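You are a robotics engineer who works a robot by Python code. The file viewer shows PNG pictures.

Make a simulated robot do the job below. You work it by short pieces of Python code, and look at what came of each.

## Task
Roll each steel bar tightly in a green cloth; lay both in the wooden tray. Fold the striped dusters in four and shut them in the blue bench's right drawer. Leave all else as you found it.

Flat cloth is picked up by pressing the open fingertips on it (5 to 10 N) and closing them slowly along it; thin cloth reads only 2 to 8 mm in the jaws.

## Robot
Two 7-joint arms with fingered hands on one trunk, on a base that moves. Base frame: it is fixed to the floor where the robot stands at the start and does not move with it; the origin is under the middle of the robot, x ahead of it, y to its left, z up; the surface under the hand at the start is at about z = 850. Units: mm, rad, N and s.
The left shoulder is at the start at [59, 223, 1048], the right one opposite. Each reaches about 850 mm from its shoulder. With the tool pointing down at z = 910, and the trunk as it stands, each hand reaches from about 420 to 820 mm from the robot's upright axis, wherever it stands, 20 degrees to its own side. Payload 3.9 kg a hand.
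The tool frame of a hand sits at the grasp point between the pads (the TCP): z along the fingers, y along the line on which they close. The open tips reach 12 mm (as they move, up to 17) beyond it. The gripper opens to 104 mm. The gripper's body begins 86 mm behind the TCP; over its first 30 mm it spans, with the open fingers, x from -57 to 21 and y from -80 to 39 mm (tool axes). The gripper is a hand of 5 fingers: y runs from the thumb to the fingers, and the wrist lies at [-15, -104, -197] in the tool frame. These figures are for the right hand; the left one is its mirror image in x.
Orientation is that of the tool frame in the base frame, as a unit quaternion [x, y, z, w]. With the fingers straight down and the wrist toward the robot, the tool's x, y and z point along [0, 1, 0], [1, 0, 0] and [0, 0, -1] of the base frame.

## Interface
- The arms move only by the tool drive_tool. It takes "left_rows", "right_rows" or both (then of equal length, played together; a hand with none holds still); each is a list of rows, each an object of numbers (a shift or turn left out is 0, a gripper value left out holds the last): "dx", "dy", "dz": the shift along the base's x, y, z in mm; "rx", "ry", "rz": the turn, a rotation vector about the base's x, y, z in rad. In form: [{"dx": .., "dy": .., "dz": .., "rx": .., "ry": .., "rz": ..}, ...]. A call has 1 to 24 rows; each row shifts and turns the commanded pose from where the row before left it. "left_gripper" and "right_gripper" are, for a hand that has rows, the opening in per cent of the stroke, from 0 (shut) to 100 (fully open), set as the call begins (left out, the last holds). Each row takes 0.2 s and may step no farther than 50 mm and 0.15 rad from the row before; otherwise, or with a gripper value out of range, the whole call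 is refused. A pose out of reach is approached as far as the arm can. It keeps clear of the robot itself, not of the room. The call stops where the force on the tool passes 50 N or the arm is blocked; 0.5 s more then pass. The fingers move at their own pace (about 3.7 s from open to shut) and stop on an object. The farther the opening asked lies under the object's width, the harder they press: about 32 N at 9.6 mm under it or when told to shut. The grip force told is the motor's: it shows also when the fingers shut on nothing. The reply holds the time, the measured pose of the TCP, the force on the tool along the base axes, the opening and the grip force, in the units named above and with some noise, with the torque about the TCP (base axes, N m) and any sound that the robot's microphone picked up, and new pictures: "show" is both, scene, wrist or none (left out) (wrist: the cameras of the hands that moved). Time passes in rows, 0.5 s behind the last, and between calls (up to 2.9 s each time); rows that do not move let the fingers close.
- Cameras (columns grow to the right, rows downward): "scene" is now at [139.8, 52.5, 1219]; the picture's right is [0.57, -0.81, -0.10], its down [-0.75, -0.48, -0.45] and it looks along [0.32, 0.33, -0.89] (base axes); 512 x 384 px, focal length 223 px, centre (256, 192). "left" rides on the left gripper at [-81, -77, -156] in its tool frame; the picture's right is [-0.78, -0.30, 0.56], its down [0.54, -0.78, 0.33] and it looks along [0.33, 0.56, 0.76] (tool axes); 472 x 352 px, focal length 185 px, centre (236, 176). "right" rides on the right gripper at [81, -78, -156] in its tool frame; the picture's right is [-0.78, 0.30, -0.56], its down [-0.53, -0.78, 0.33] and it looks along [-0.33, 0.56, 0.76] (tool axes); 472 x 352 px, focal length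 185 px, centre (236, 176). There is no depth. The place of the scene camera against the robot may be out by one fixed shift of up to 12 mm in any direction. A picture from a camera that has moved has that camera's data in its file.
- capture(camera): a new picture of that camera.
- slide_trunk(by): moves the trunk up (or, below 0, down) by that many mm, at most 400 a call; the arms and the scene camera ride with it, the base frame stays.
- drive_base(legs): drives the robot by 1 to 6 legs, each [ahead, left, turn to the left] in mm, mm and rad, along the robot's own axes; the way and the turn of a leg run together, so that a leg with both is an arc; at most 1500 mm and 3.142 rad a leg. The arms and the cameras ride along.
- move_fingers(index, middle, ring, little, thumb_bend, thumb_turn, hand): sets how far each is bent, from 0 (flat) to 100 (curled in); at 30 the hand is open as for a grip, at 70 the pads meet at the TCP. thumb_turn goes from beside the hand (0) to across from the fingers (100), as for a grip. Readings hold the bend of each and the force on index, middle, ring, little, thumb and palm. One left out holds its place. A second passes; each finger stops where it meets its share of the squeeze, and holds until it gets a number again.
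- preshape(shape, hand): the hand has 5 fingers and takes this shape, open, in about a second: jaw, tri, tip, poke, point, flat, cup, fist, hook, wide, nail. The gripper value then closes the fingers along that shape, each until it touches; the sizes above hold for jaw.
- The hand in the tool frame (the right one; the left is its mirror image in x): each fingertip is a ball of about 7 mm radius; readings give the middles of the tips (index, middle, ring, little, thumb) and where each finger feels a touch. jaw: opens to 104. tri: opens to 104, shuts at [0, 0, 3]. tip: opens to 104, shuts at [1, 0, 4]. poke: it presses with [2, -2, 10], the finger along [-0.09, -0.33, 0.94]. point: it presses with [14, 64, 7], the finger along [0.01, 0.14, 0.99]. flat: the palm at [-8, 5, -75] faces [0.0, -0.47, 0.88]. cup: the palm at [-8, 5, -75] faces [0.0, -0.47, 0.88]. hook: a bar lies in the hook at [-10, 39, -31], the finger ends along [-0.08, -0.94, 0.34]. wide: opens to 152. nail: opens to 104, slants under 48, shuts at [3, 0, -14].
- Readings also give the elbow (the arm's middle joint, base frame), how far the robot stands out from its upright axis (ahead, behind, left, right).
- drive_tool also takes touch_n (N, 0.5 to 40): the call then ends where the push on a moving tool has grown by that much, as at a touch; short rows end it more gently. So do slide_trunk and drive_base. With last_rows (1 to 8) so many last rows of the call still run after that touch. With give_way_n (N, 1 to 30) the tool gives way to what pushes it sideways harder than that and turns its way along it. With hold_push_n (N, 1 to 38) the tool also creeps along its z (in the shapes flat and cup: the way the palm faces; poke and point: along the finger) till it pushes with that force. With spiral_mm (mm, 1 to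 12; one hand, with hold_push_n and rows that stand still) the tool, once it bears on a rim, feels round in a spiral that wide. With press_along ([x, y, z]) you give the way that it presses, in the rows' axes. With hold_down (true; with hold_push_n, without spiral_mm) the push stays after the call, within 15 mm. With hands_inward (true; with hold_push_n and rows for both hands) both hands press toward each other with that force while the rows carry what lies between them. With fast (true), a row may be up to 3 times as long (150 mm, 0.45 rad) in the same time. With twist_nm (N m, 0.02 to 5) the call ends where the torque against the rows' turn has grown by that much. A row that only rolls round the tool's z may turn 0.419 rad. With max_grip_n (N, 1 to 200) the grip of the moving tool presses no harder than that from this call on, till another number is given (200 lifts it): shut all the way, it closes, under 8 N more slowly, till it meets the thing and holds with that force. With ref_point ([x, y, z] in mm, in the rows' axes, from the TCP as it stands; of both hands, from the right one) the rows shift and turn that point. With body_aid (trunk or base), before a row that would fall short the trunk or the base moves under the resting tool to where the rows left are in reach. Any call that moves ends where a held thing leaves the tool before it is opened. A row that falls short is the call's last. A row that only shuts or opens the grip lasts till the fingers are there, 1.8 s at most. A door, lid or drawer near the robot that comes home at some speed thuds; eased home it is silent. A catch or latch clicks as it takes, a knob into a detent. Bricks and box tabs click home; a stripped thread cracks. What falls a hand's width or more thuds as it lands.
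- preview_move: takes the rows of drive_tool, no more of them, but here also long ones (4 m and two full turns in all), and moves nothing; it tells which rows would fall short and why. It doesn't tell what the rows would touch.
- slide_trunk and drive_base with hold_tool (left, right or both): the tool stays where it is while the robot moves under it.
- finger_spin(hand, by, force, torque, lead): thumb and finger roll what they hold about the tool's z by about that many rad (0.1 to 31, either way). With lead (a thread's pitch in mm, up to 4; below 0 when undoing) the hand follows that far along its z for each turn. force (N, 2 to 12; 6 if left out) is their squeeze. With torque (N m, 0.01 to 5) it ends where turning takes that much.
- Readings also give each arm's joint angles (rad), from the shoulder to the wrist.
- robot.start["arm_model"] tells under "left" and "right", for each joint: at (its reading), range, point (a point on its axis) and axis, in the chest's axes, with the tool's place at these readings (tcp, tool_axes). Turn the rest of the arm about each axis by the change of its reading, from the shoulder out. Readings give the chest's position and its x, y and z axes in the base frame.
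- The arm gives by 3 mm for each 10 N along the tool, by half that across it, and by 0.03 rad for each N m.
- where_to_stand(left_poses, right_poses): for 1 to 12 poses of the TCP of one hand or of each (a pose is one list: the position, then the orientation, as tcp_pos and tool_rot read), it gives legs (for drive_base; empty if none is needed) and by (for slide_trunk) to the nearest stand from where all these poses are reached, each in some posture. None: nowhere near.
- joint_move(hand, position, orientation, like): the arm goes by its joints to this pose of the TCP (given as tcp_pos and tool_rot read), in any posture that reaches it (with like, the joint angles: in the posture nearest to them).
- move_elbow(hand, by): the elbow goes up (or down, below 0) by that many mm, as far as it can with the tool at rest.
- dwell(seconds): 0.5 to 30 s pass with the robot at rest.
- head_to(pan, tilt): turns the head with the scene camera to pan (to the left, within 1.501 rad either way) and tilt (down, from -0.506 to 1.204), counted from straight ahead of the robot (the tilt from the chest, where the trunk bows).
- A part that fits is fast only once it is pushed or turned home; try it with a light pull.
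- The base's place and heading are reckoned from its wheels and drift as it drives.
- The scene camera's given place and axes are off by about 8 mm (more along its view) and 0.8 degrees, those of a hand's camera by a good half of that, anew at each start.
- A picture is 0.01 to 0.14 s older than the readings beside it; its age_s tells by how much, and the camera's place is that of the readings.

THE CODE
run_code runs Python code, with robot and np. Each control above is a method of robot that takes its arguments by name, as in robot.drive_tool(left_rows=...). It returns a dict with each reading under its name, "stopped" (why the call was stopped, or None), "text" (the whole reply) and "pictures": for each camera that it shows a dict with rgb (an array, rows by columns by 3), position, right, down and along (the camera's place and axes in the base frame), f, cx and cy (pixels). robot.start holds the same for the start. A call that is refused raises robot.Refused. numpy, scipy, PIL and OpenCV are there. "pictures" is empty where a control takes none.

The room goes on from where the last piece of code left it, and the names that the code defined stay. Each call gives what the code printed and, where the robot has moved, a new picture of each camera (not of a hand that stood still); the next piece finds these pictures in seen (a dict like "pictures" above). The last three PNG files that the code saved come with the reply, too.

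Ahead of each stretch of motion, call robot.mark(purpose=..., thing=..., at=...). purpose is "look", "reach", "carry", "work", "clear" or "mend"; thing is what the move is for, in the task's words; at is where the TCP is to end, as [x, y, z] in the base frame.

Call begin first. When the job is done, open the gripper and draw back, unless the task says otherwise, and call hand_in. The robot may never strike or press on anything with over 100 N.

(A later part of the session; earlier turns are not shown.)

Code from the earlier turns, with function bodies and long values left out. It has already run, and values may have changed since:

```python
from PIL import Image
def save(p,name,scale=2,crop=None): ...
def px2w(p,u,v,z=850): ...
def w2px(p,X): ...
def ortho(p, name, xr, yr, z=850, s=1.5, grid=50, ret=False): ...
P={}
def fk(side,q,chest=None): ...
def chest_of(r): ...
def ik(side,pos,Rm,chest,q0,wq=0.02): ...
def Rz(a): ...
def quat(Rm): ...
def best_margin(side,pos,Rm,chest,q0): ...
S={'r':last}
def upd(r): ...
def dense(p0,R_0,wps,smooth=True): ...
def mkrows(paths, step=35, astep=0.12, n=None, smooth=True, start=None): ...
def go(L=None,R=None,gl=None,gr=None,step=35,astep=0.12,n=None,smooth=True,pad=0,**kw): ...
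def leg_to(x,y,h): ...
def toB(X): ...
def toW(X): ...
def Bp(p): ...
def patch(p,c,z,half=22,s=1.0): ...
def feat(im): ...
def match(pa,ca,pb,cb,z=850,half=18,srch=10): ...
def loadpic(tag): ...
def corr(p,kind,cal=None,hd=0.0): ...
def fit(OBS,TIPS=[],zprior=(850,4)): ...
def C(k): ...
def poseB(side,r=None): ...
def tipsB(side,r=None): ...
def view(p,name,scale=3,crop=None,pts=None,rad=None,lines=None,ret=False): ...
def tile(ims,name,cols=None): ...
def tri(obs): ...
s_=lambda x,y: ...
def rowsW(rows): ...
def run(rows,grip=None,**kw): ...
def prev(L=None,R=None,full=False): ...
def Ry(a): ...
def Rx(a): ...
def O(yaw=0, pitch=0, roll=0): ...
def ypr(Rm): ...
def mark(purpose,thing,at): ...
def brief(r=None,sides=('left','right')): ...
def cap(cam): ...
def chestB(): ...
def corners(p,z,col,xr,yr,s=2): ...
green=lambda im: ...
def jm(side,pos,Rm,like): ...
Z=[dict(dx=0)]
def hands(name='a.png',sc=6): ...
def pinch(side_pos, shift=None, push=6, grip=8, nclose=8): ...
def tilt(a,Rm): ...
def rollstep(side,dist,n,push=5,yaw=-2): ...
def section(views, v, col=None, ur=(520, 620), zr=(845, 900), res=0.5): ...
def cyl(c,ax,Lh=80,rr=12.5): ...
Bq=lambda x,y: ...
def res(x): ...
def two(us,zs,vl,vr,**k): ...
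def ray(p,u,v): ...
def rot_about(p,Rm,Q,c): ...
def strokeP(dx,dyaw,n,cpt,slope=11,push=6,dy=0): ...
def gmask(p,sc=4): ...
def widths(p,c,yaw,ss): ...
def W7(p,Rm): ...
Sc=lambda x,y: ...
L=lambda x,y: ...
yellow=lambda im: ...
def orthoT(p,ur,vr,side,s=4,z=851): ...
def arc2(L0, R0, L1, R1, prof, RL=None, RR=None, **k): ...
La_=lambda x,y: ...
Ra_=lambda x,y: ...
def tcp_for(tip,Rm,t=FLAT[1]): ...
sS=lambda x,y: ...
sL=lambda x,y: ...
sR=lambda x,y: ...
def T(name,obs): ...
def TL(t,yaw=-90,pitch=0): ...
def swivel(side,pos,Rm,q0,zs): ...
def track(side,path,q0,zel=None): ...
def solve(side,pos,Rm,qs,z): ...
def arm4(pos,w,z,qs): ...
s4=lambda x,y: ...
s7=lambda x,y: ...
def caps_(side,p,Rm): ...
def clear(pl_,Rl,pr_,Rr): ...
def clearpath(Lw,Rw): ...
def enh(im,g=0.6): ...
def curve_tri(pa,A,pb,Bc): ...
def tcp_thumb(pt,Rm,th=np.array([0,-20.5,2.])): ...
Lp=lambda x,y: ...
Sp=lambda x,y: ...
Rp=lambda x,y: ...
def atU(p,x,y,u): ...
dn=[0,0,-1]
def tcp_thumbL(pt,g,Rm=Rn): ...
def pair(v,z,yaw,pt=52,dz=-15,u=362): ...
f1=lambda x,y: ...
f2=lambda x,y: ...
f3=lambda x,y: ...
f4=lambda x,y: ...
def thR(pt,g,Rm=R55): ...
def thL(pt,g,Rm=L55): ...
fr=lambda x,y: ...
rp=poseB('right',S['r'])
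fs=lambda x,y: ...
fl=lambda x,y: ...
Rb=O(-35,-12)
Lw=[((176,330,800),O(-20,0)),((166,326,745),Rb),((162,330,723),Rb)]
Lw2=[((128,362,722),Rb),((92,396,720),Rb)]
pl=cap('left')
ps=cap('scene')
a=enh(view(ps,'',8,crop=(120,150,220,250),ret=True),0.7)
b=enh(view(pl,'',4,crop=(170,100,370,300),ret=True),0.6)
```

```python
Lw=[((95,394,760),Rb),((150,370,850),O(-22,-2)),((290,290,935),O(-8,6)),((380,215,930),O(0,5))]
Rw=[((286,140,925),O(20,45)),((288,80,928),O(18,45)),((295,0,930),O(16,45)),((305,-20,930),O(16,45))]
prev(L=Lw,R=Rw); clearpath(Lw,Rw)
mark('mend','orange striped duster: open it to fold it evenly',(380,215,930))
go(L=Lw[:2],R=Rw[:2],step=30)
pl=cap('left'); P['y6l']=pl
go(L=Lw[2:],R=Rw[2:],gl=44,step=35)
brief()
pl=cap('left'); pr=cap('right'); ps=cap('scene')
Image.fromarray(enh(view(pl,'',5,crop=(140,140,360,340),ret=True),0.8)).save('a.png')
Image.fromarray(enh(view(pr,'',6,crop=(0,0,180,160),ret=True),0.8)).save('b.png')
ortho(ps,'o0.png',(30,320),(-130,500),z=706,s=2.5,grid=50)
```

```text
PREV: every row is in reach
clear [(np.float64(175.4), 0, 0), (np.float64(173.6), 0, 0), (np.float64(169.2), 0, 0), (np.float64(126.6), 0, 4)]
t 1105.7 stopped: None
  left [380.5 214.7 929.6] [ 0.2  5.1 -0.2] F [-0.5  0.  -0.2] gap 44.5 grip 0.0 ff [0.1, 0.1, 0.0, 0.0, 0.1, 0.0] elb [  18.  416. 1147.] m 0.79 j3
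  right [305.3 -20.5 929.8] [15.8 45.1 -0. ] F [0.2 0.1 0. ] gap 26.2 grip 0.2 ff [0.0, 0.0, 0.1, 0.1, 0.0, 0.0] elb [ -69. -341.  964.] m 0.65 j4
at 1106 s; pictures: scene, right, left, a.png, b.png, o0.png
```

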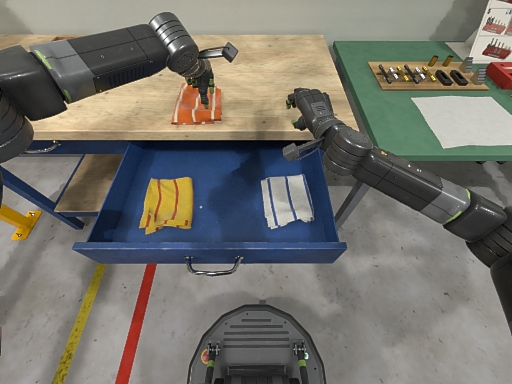

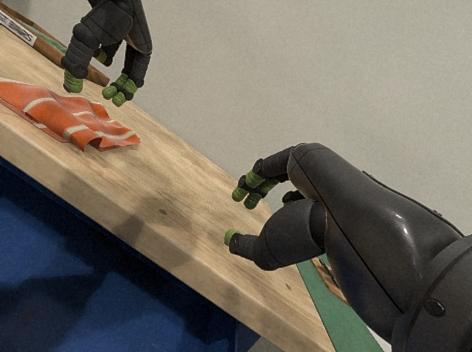

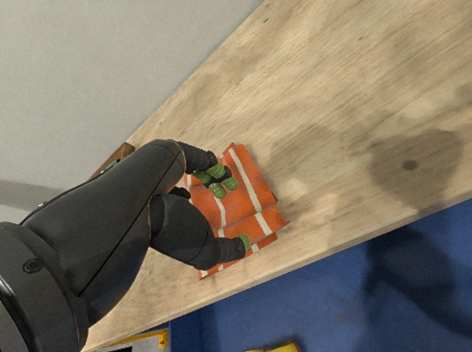

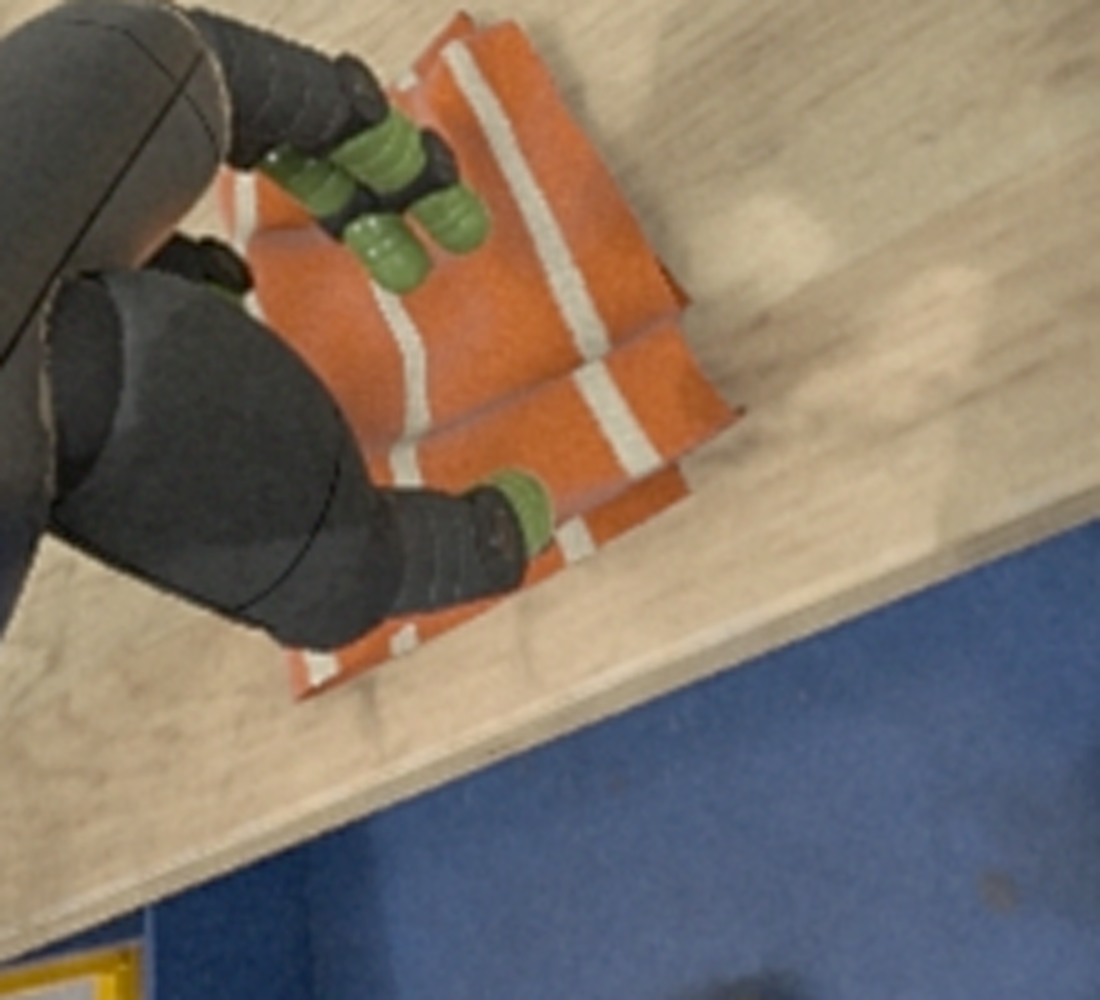

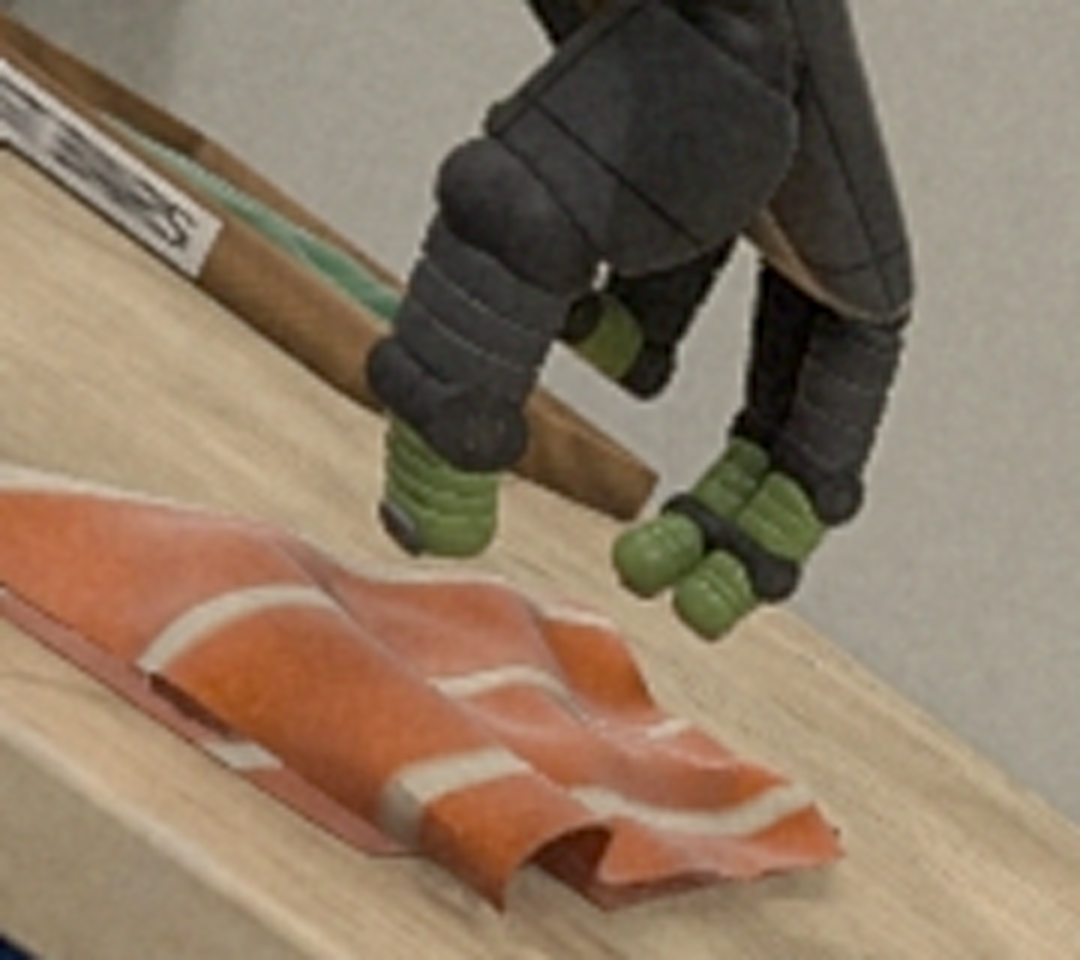

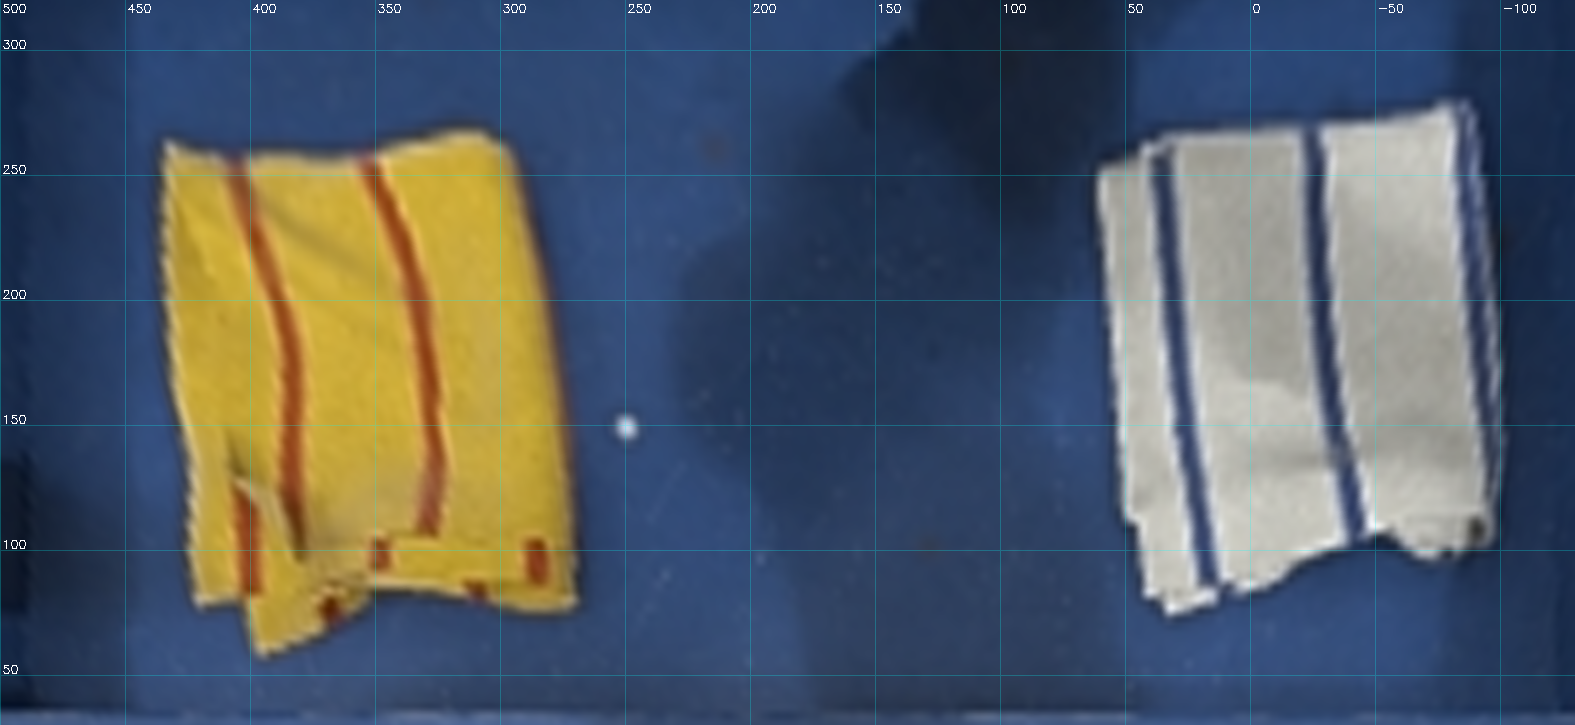

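```python
q=P['y6l']; Image.fromarray(enh(view(q,'',5,crop=(230,180,420,352),ret=True),0.8)).save('a.png')
fl=lambda x,y:(pl,(140+x/5,140+y/5)); fr=lambda x,y:(pr,(x/6,y/6))
T('top corner',[fl(744,410),fr(500,908)]); T('bottom corner',[fl(690,490),fr(375,855)]); T('A corner',[fl(690,300),fr(605,908)]); T('stripe end',[fl(645,470),fr(402,842)]); T('crest stripe',[fl(590,368),fr(510,760)]); T('valley',[fl(597,352),fr(575,795)])
T('crest edge',[fl(680,322),fr(590,828)])
```

```text
top corner [372.3 186.  852.6] [[-0.4, 0.8], [0.9, 0.4]]
bottom corner [361.2 206.8 851.6] [[-0.2, 0.4], [0.5, 0.2]]
A corner [406.4 187.3 851. ] [[-0.4, 0.8], [0.9, 0.3]]
stripe end [372.  214.5 851.3] [[0.6, -1.0], [-1.3, -0.6]]
crest stripe [390.5 212.7 875. ] [[-0.8, 1.5], [1.8, 0.9]]
valley [396.7 205.9 873.9] [[1.0, -1.7], [-2.0, -1.0]]
crest edge [389.6 187.5 873.8] [[-1.1, 2.2], [2.4, 1.0]]
at 1106 s; pictures: a.png
```

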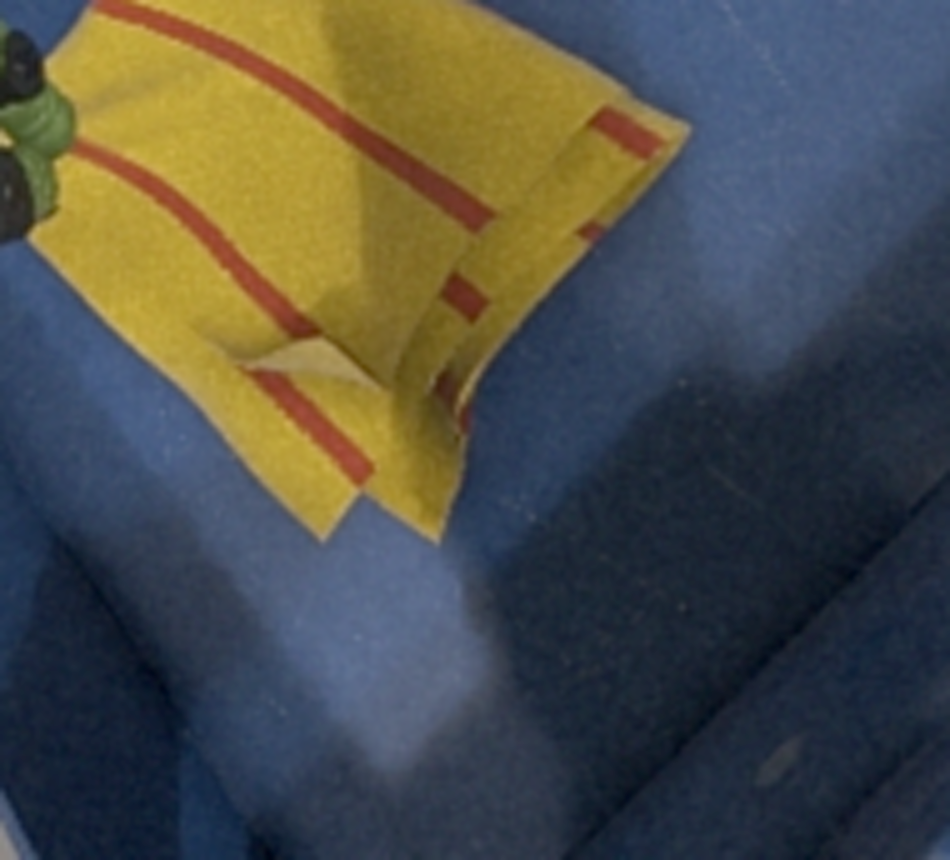

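```python
L5=O(0,5)
mark('mend','orange striped duster: open it to fold it evenly',(389,203,868))
go(L=[((388,204,890),L5),((389,203,868),L5)],step=16)
run({'left':Z*8},{'left':0},max_grip_n=11); brief(sides=['left'])
go(L=[((385,208,895),L5)],step=10); brief(sides=['left'])
pl=cap('left'); pr=cap('right')
Image.fromarray(enh(view(pl,'',5,crop=(150,110,370,310),ret=True),0.8)).save('a.png')
Image.fromarray(enh(view(pr,'',6,crop=(0,30,180,190),ret=True),0.8)).save('b.png')
```

```text
t 1111.0 stopped: None
  left [389.2 204.  868.4] [0.1 4.8 0.3] F [0.1 0.4 0. ] gap 0.0 grip 10.6 ff [0.0, 0.0, 0.0, 0.1, 0.0, 0.0] elb [  27.  396. 1117.] m 0.74 j3
t 1112.0 stopped: None
  left [384.3 208.1 895. ] [0.1 4.8 0.3] F [0.1 0.6 0. ] gap 0.0 grip 11.1 ff [0.0, 0.0, 0.0, 0.0, 0.0, 0.0] elb [  24.  404. 1130.] m 0.76 j3
at 1112 s; pictures: scene, left, a.png, b.png
```

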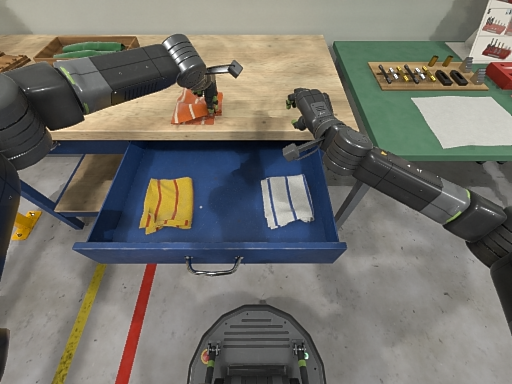

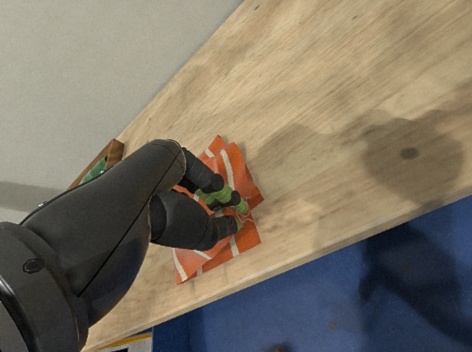

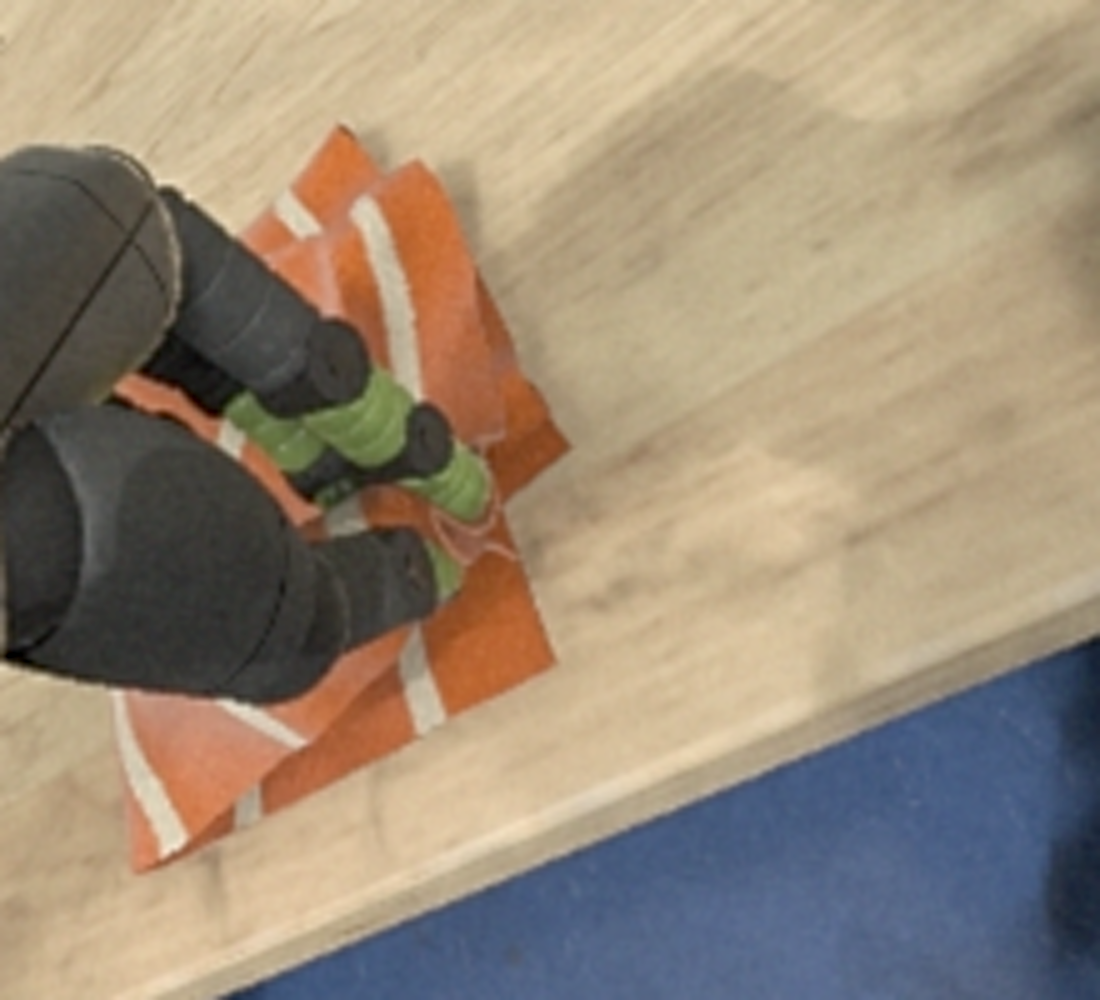

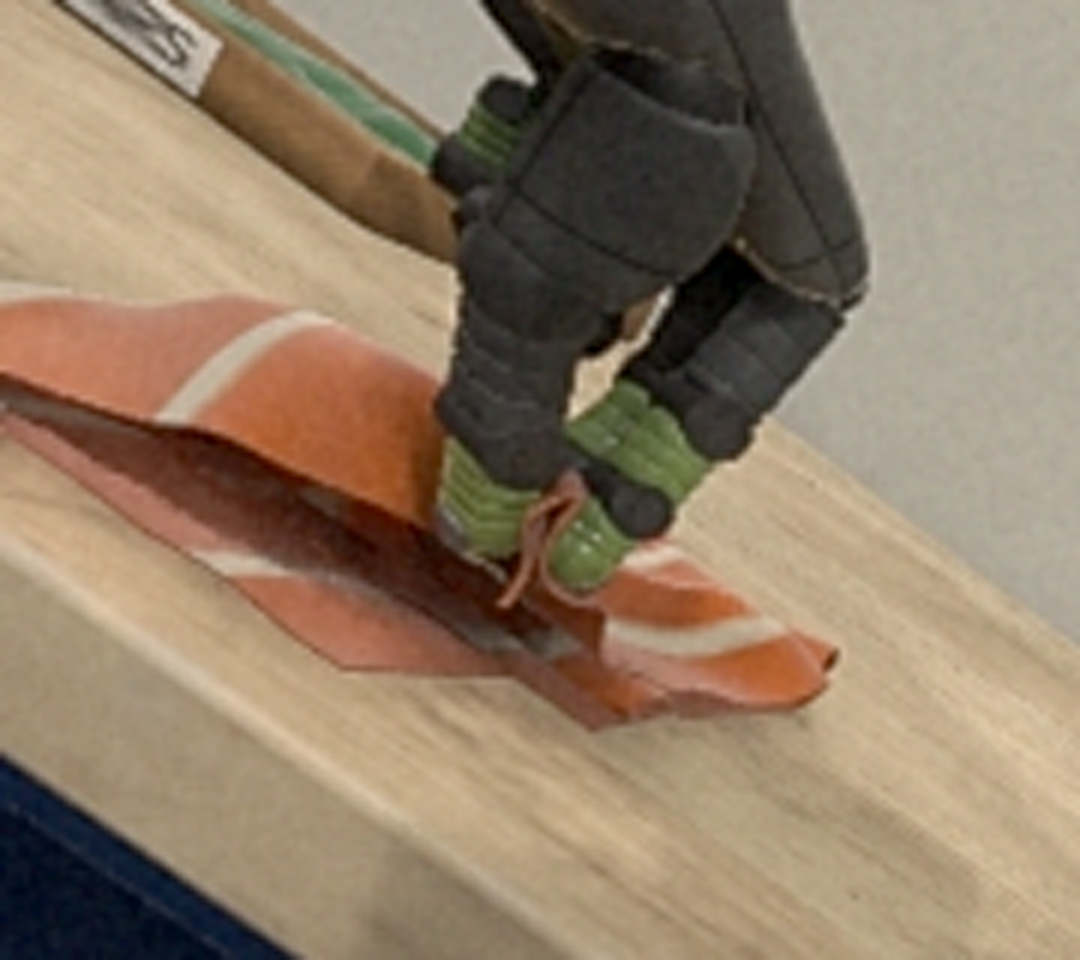

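```python
Lw=[((380,240,942),O(0,5,-10)),((368,300,975),O(0,8,-25)),((352,370,975),O(0,10,-38)),((338,430,948),O(0,12,-46)),((326,468,912),O(0,14,-50))]
print(Lw[-1][1].round(2)); prev(L=Lw)
```

```text
[[ 0.19  0.97  0.16]
 [ 0.64  0.   -0.77]
 [-0.74  0.24 -0.62]]
PREV: every row is in reach
at 1112 s; pictures: scene
```

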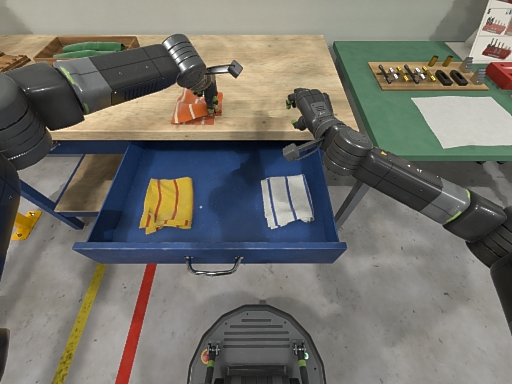

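```python
mark('mend','orange striped duster: open it to fold it evenly',(326,468,912))
go(L=Lw,step=18)
brief(sides=['left'])
pl=cap('left'); pr=cap('right'); ps=cap('scene')
Image.fromarray(enh(view(pl,'',4,crop=(150,40,420,300),ret=True),0.8)).save('a.png')
view(ps,'b.png',7,crop=(90,60,240,160))
```

```text
t 1116.8 stopped: None
  left [326.5 467.9 912.2] [  0.2  14.2 -50.6] F [ 0.   0.5 -0.2] gap 0.0 grip 11.3 ff [0.0, 0.1, 0.0, 0.1, 0.0, 0.1] elb [ -97.  554. 1028.] m 0.41 j5
at 1117 s; pictures: scene, left, a.png, b.png
```

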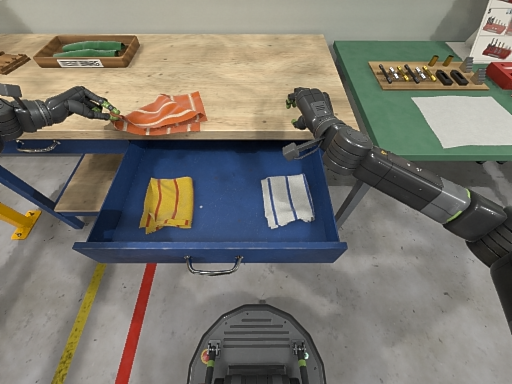

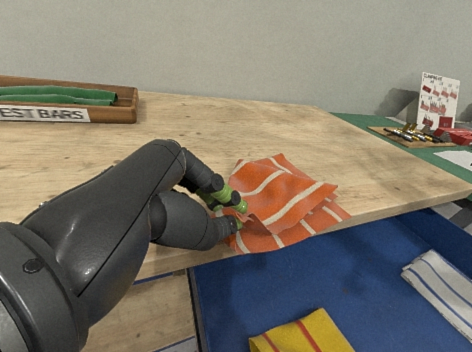

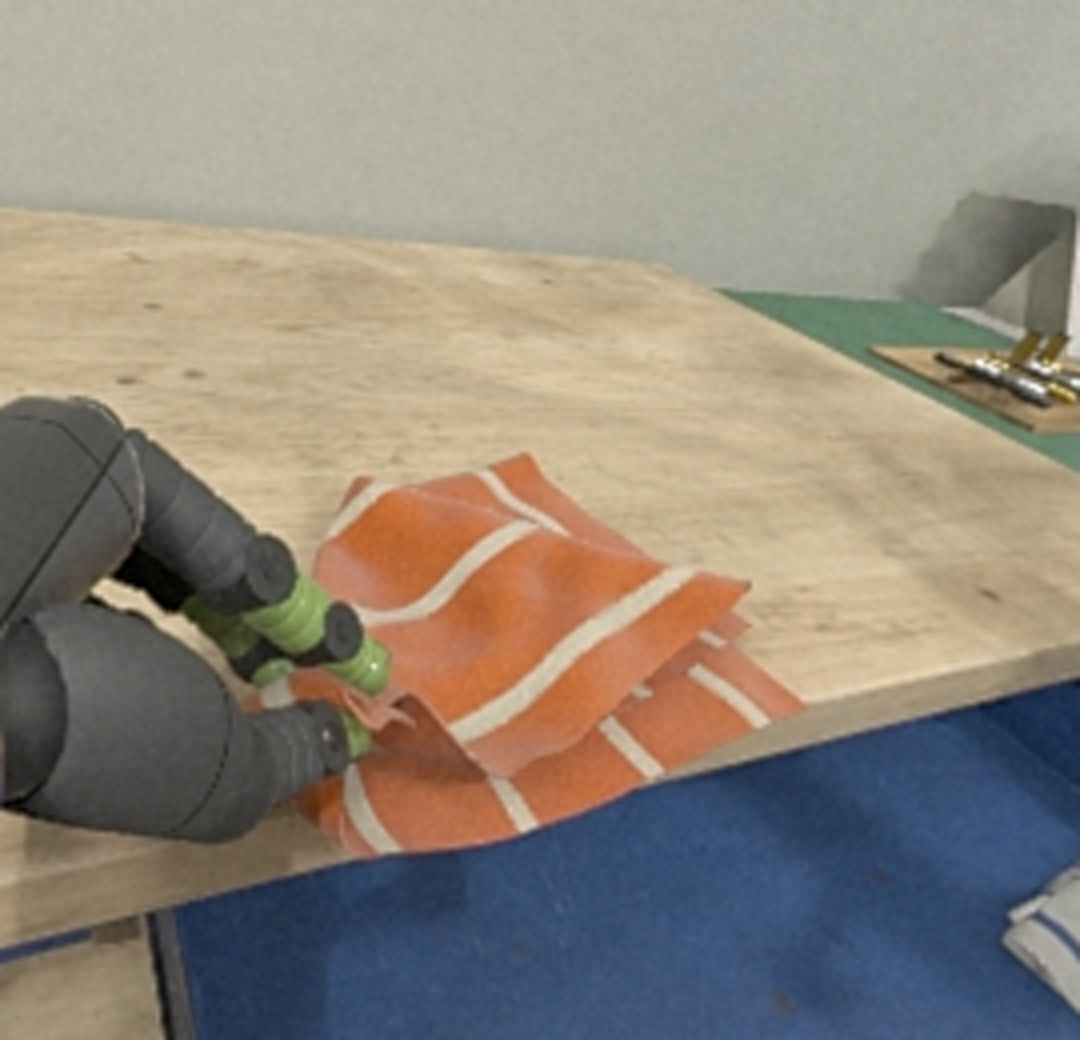

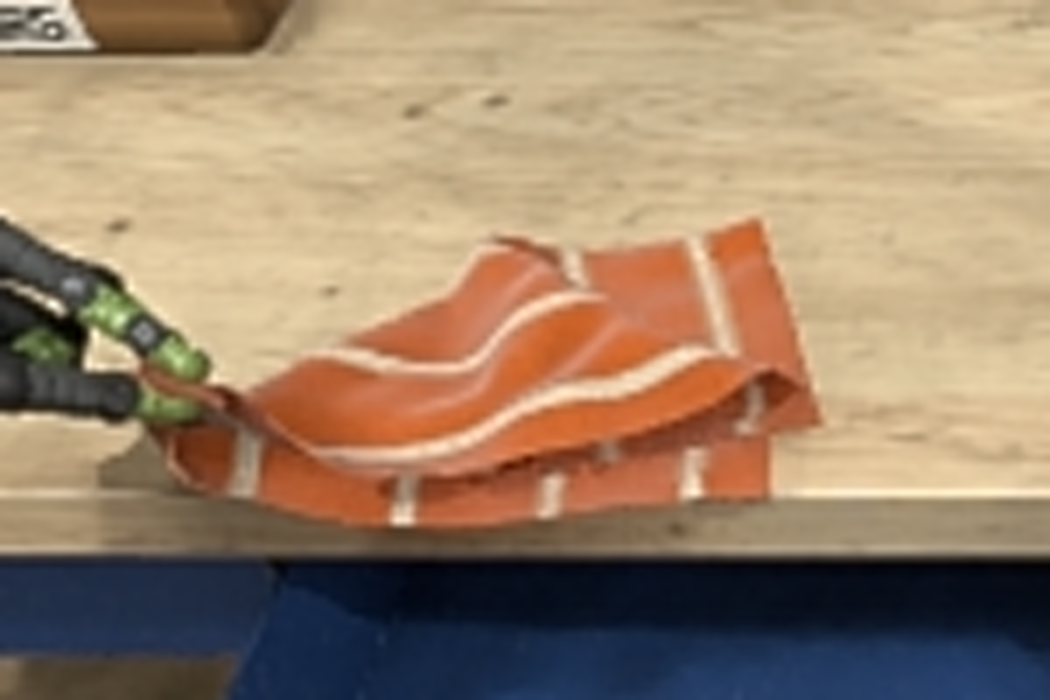

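```python
R35=O(18,35)
fs=lambda x,y:(ps,(90+x/7,60+y/7)); fl=lambda x,y:(pl,(150+x/4,40+y/4))
T('right corner',[fs(772,494),fl(806,707)]); T('A corner',[fs(822,423),fl(750,628)]); T('loop end',[fs(772,368),fl(748,583)]); T('s5 end',[fs(690,497),fl(762,725)]); T('s4 end',[fs(547,517),fl(653,777)]); T('s3 end',[fs(402,524),fl(527,828)])
Rw=[((315,110,925),O(18,40)),((330,235,905),R35)]
prev(R=Rw); lp=poseB('left',S['r']); clearpath([lp]*2,Rw)
```

```text
right corner [326.6 246.2 853.1] [[-0.1, 0.4], [-0.0, -0.7]]
A corner [373.1 230.3 852.4] [[-0.1, 0.6], [0.0, -0.9]]
loop end [375.6 247.2 879.6] [[-0.0, 0.5], [0.0, -0.8]]
s5 end [321.2 279.6 856.4] [[-0.1, 0.3], [-0.0, -0.7]]
s4 end [313.  339.7 853. ] [[-0.1, 0.2], [0.0, -0.5]]
s3 end [305.9 398.4 855.3] [[-0.1, 0.3], [0.1, -0.8]]
PREV: every row is in reach
clear [(np.float64(322.6), 5, 5), (np.float64(196.4), 5, 4)]
at 1117 s; pictures: scene
```

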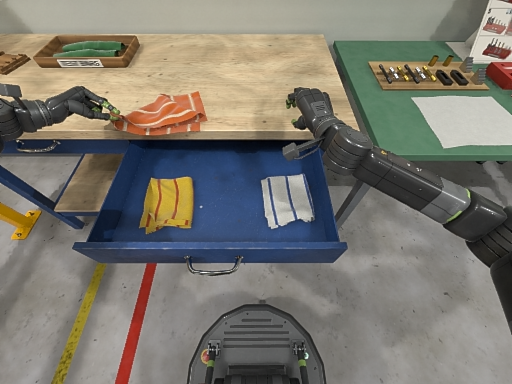

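```python
brief()
Rw=[((312,110,925),O(18,40)),((335,235,908),R35),(thR((355,264,868),0,R35),R35)]
prev(R=Rw+[(thR((332,262,860),0,R35),R35)]); lp=poseB('left',S['r']); clearpath([lp]*3,Rw)
mark('mend','orange striped duster: bring its other corner over the edge',thR((332,262,860),0,R35))
go(R=Rw,gr=0,step=30,max_grip_n=8)
run({'right':[dict(dz=-3)]*3+Z*3},hold_push_n=3,press_along=dn); brief(sides=['right'])
run({'right':[dict(dx=-6,dy=-1)]*4},hold_push_n=3,press_along=dn); brief(); print(tipsB('right').round(0))
pl=cap('left'); pr=cap('right'); ps=cap('scene')
Image.fromarray(enh(view(pl,'',5,crop=(200,120,420,290),ret=True),0.8)).save('a.png')
Image.fromarray(enh(view(pr,'',4,crop=(20,60,300,290),ret=True),0.8)).save('b.png')
```

```text
t 1116.8 stopped: None
  left [326.5 467.9 912.2] [  0.2  14.2 -50.6] F [ 0.   0.5 -0.2] gap 0.0 grip 11.3 ff [0.0, 0.1, 0.0, 0.1, 0.0, 0.1] elb [ -97.  554. 1028.] m 0.41 j5
  right [305.3 -19.1 929.7] [16.  45.  -0.2] F [ 0.3 -0.1 -0.1] gap 26.2 grip 0.1 ff [0.1, 0.1, 0.0, 0.0, 0.1, 0.0] elb [ -68. -341.  964.] m 0.65 j4
PREV: every row is in reach
clear [(np.float64(322.8), 5, 5), (np.float64(197.0), 5, 5), (np.float64(162.4), 5, 4)]
t 1121.2 stopped: None
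  right [358.5 265.7 863.4] [17.9 34.9  0.2] F [-0.2 -0.7  3.7] gap 0.0 grip 7.8 ff [0.0, 0.0, 0.0, 0.0, 0.0, 0.0] elb [  13.  -67. 1003.] m 0.22 j2
t 1122.5 stopped: None
  left [326.4 467.8 911.8] [  0.2  14.2 -50.6] F [-0.   0.7  0.1] gap 0.0 grip 10.9 ff [0.1, 0.0, 0.1, 0.1, 0.0, 0.1] elb [ -98.  554. 1028.] m 0.42 j5
  right [335.4 261.5 863.4] [17.8 35.   0.3] F [0.9 0.5 2.7] gap 0.0 grip 8.2 ff [0.0, 0.0, 0.0, 0.1, 0.0, 0.0] elb [ 14. -87. 994.] m 0.28 j2
[[336. 271. 861.]
 [341. 254. 861.]
 [304. 225. 914.]
 [305. 212. 918.]
 [333. 261. 860.]]
at 1123 s; pictures: scene, right, a.png, b.png
```

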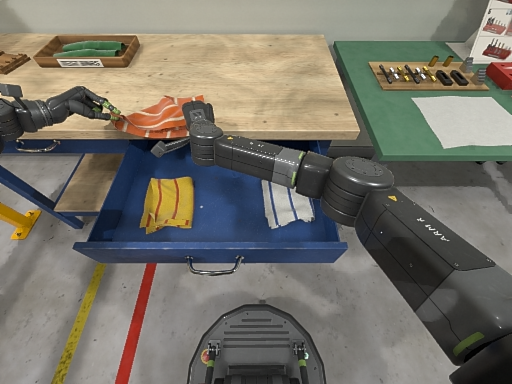

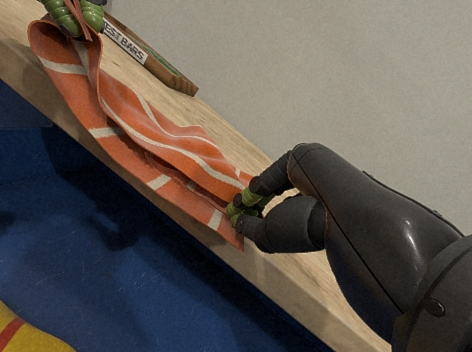

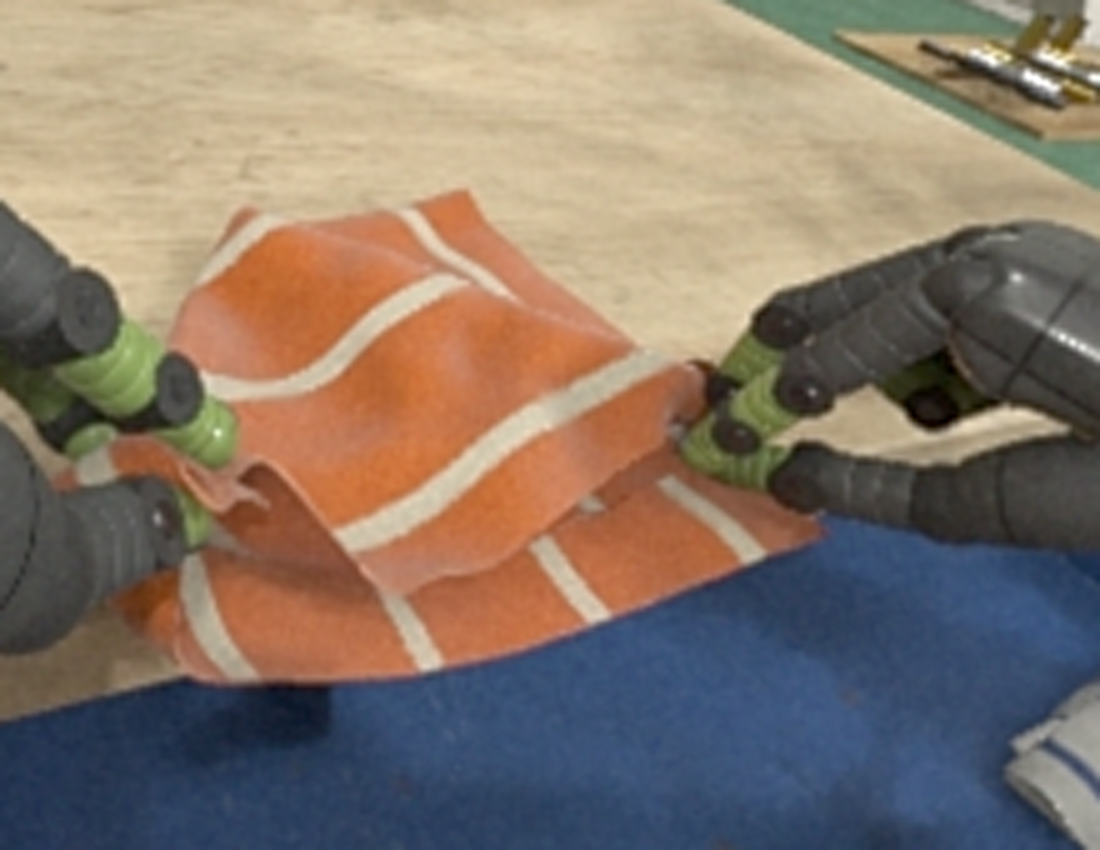

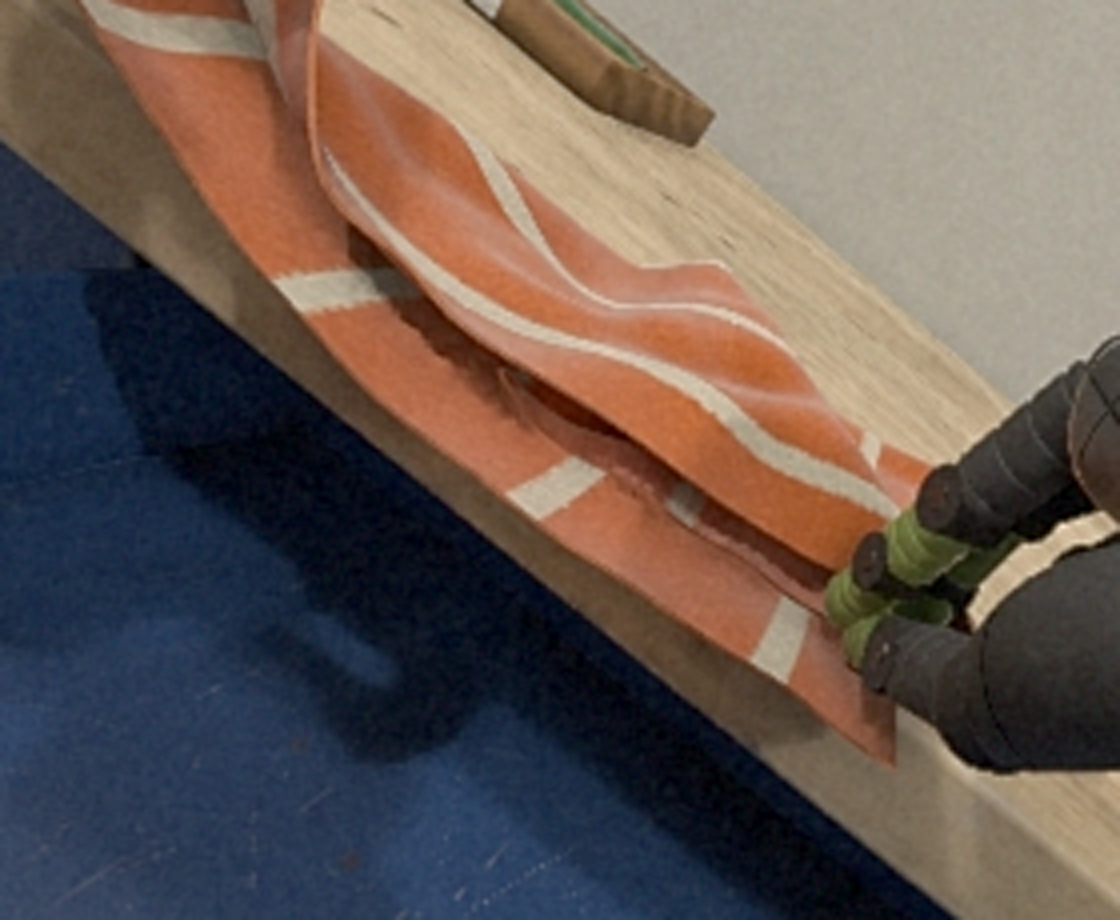

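```python
fl=lambda x,y:(pl,(200+x/5,120+y/5)); fr=lambda x,y:(pr,(20+x/4,60+y/4))
c=T('corner',[fl(826,538),fr(893,766)]); s5=T('s5 end',[fl(754,560),fr(770,672)])
R55=O(14,55)
vc=c[1]+20
Rw=[(thR((334,261,885),6,R35),R35),(thR((285,vc-6,880),22,O(16,46)),O(16,46)),(thR((268,vc-10,845),32,R55),R55),(thR((285,vc-6,832),32,R55),R55),(thR((315,vc,832),32,R55),R55)]
prev(R=Rw); clearpath([lp]*5,Rw)
mark('mend','orange striped duster: take its other corner',Rw[-1][0])
go(R=Rw,gr=32,step=18)
brief(sides=['right']); print(tipsB('right').round(0))
pl=cap('left'); pr=cap('right')
Image.fromarray(enh(view(pl,'',6,crop=(270,130,440,290),ret=True),0.8)).save('a.png')
Image.fromarray(enh(view(pr,'',6,crop=(130,130,300,290),ret=True),0.7)).save('b.png')
```

```text
corner [302.  244.3 854.6] [[0.3, -0.6], [-1.2, 0.6]]
s5 end [301.2 277.4 854.1] [[0.2, -0.5], [-0.8, 0.4]]
PREV: every row is in reach
clear [(np.float64(163.0), 5, 4), (np.float64(166.4), 5, 4), (np.float64(172.8), 6, 5), (np.float64(173.4), 6, 4), (np.float64(164.0), 6, 4)]
t 1125.1 stopped: None
  right [325.2 266.6 851.4] [14.4 55.  -0.3] F [ 0.2  0.1 -0.1] gap 34.3 grip 0.0 ff [0.0, 0.1, 0.1, 0.1, 0.0, 0.0] elb [ -7. -72. 957.] m 0.24 j2
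[[340. 278. 869.]
 [344. 262. 869.]
 [283. 230. 878.]
 [279. 218. 880.]
 [313. 264. 829.]]
at 1125 s; pictures: scene, right, a.png, b.png
```

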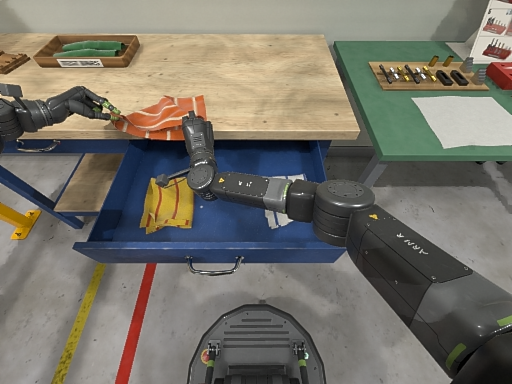

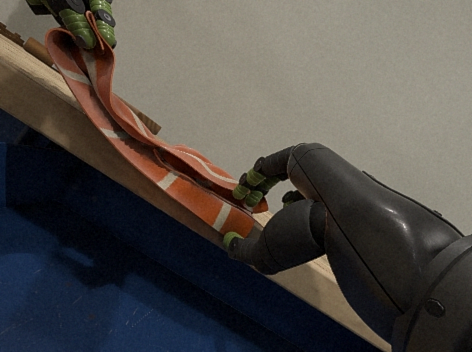

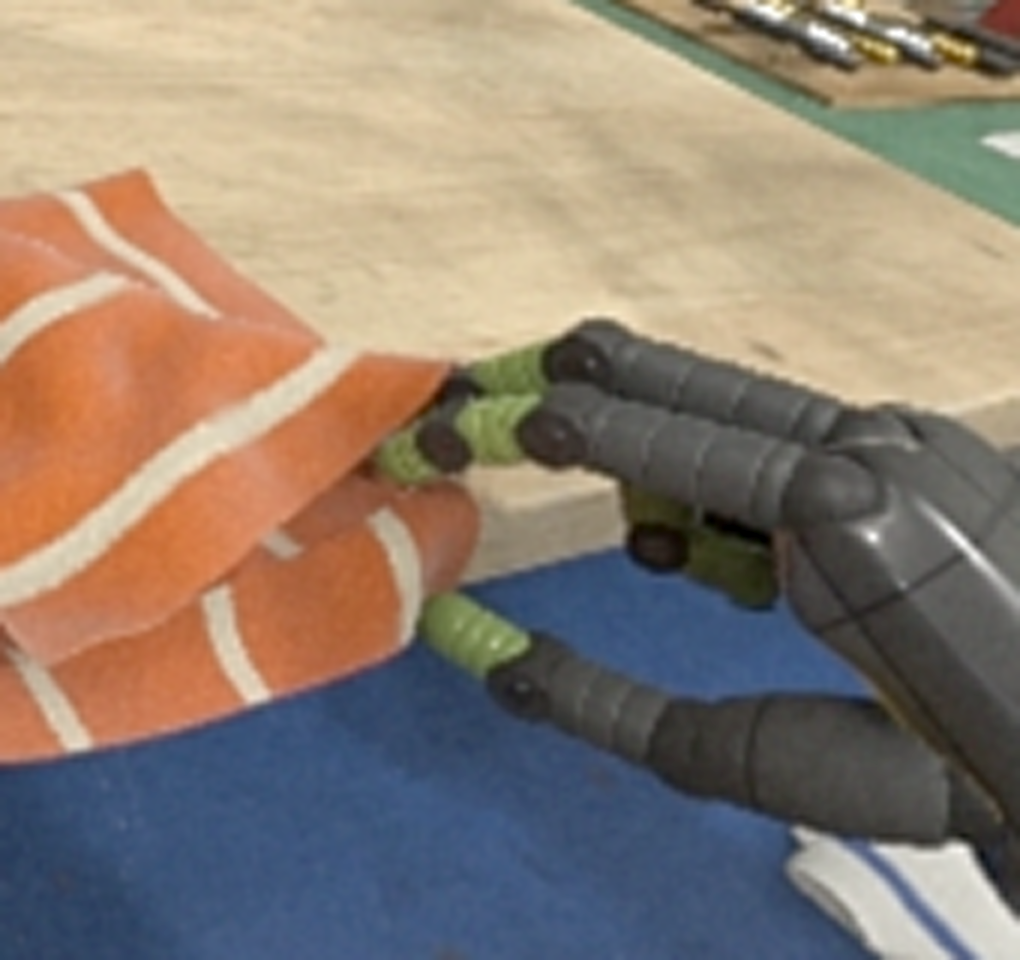

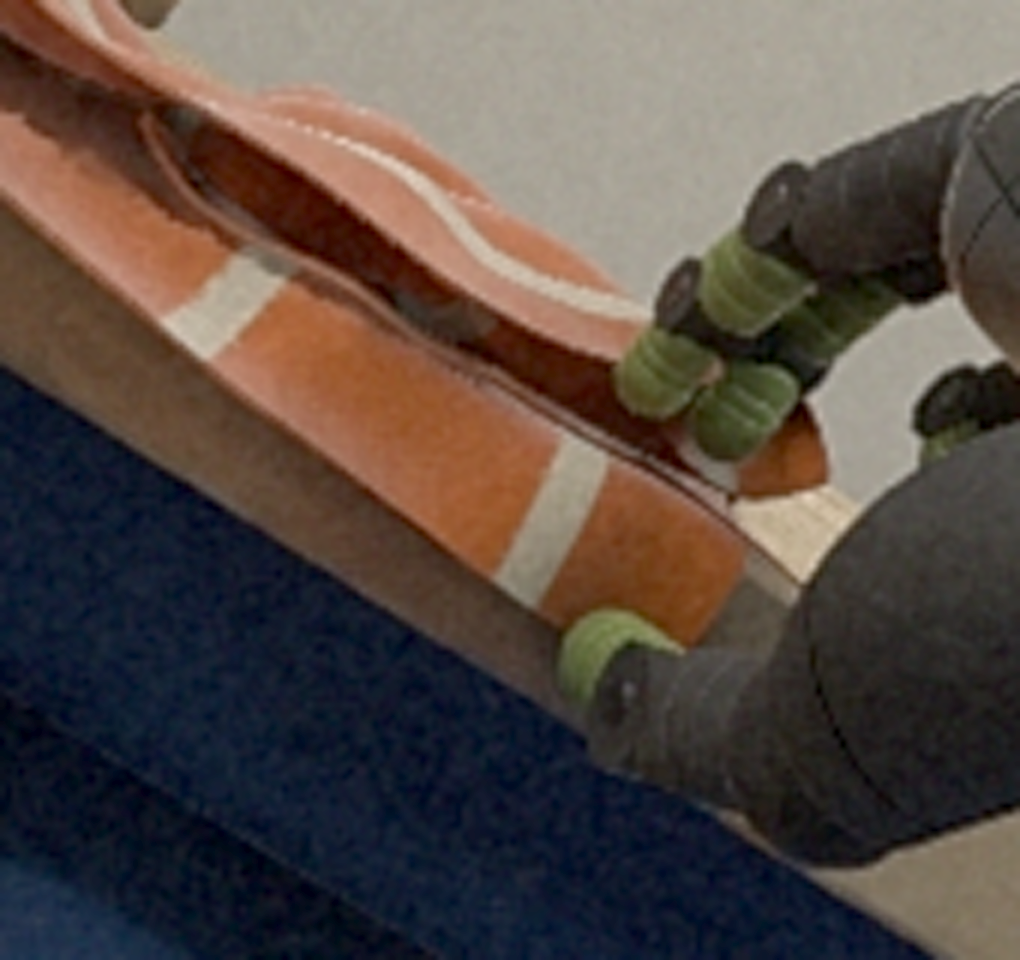

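```python
mark('mend','orange striped duster: take its other corner',thR((285,258,815),46,R55))
go(R=[(thR((292,259,826),38,R55),R55),(thR((283,257,815),46,R55),R55)],gr=46,step=12)
brief(sides=['right']); print(tipsB('right').round(0))
pl=cap('left'); pr=cap('right')
Image.fromarray(enh(view(pl,'',6,crop=(270,130,440,290),ret=True),0.8)).save('a.png')
Image.fromarray(enh(view(pr,'',6,crop=(130,130,300,290),ret=True),0.7)).save('b.png')
```

```text
t 1126.2 stopped: None
  right [298.3 260.  841.8] [14.4 55.  -0.3] F [ 0.4  0.1 -0.1] gap 46.9 grip 0.0 ff [0.0, 0.0, 0.1, 0.0, 0.0, 0.1] elb [ -9. -88. 948.] m 0.29 j2
[[316. 273. 865.]
 [321. 256. 865.]
 [256. 223. 868.]
 [252. 211. 870.]
 [282. 255. 814.]]
at 1126 s; pictures: scene, right, a.png, b.png
```

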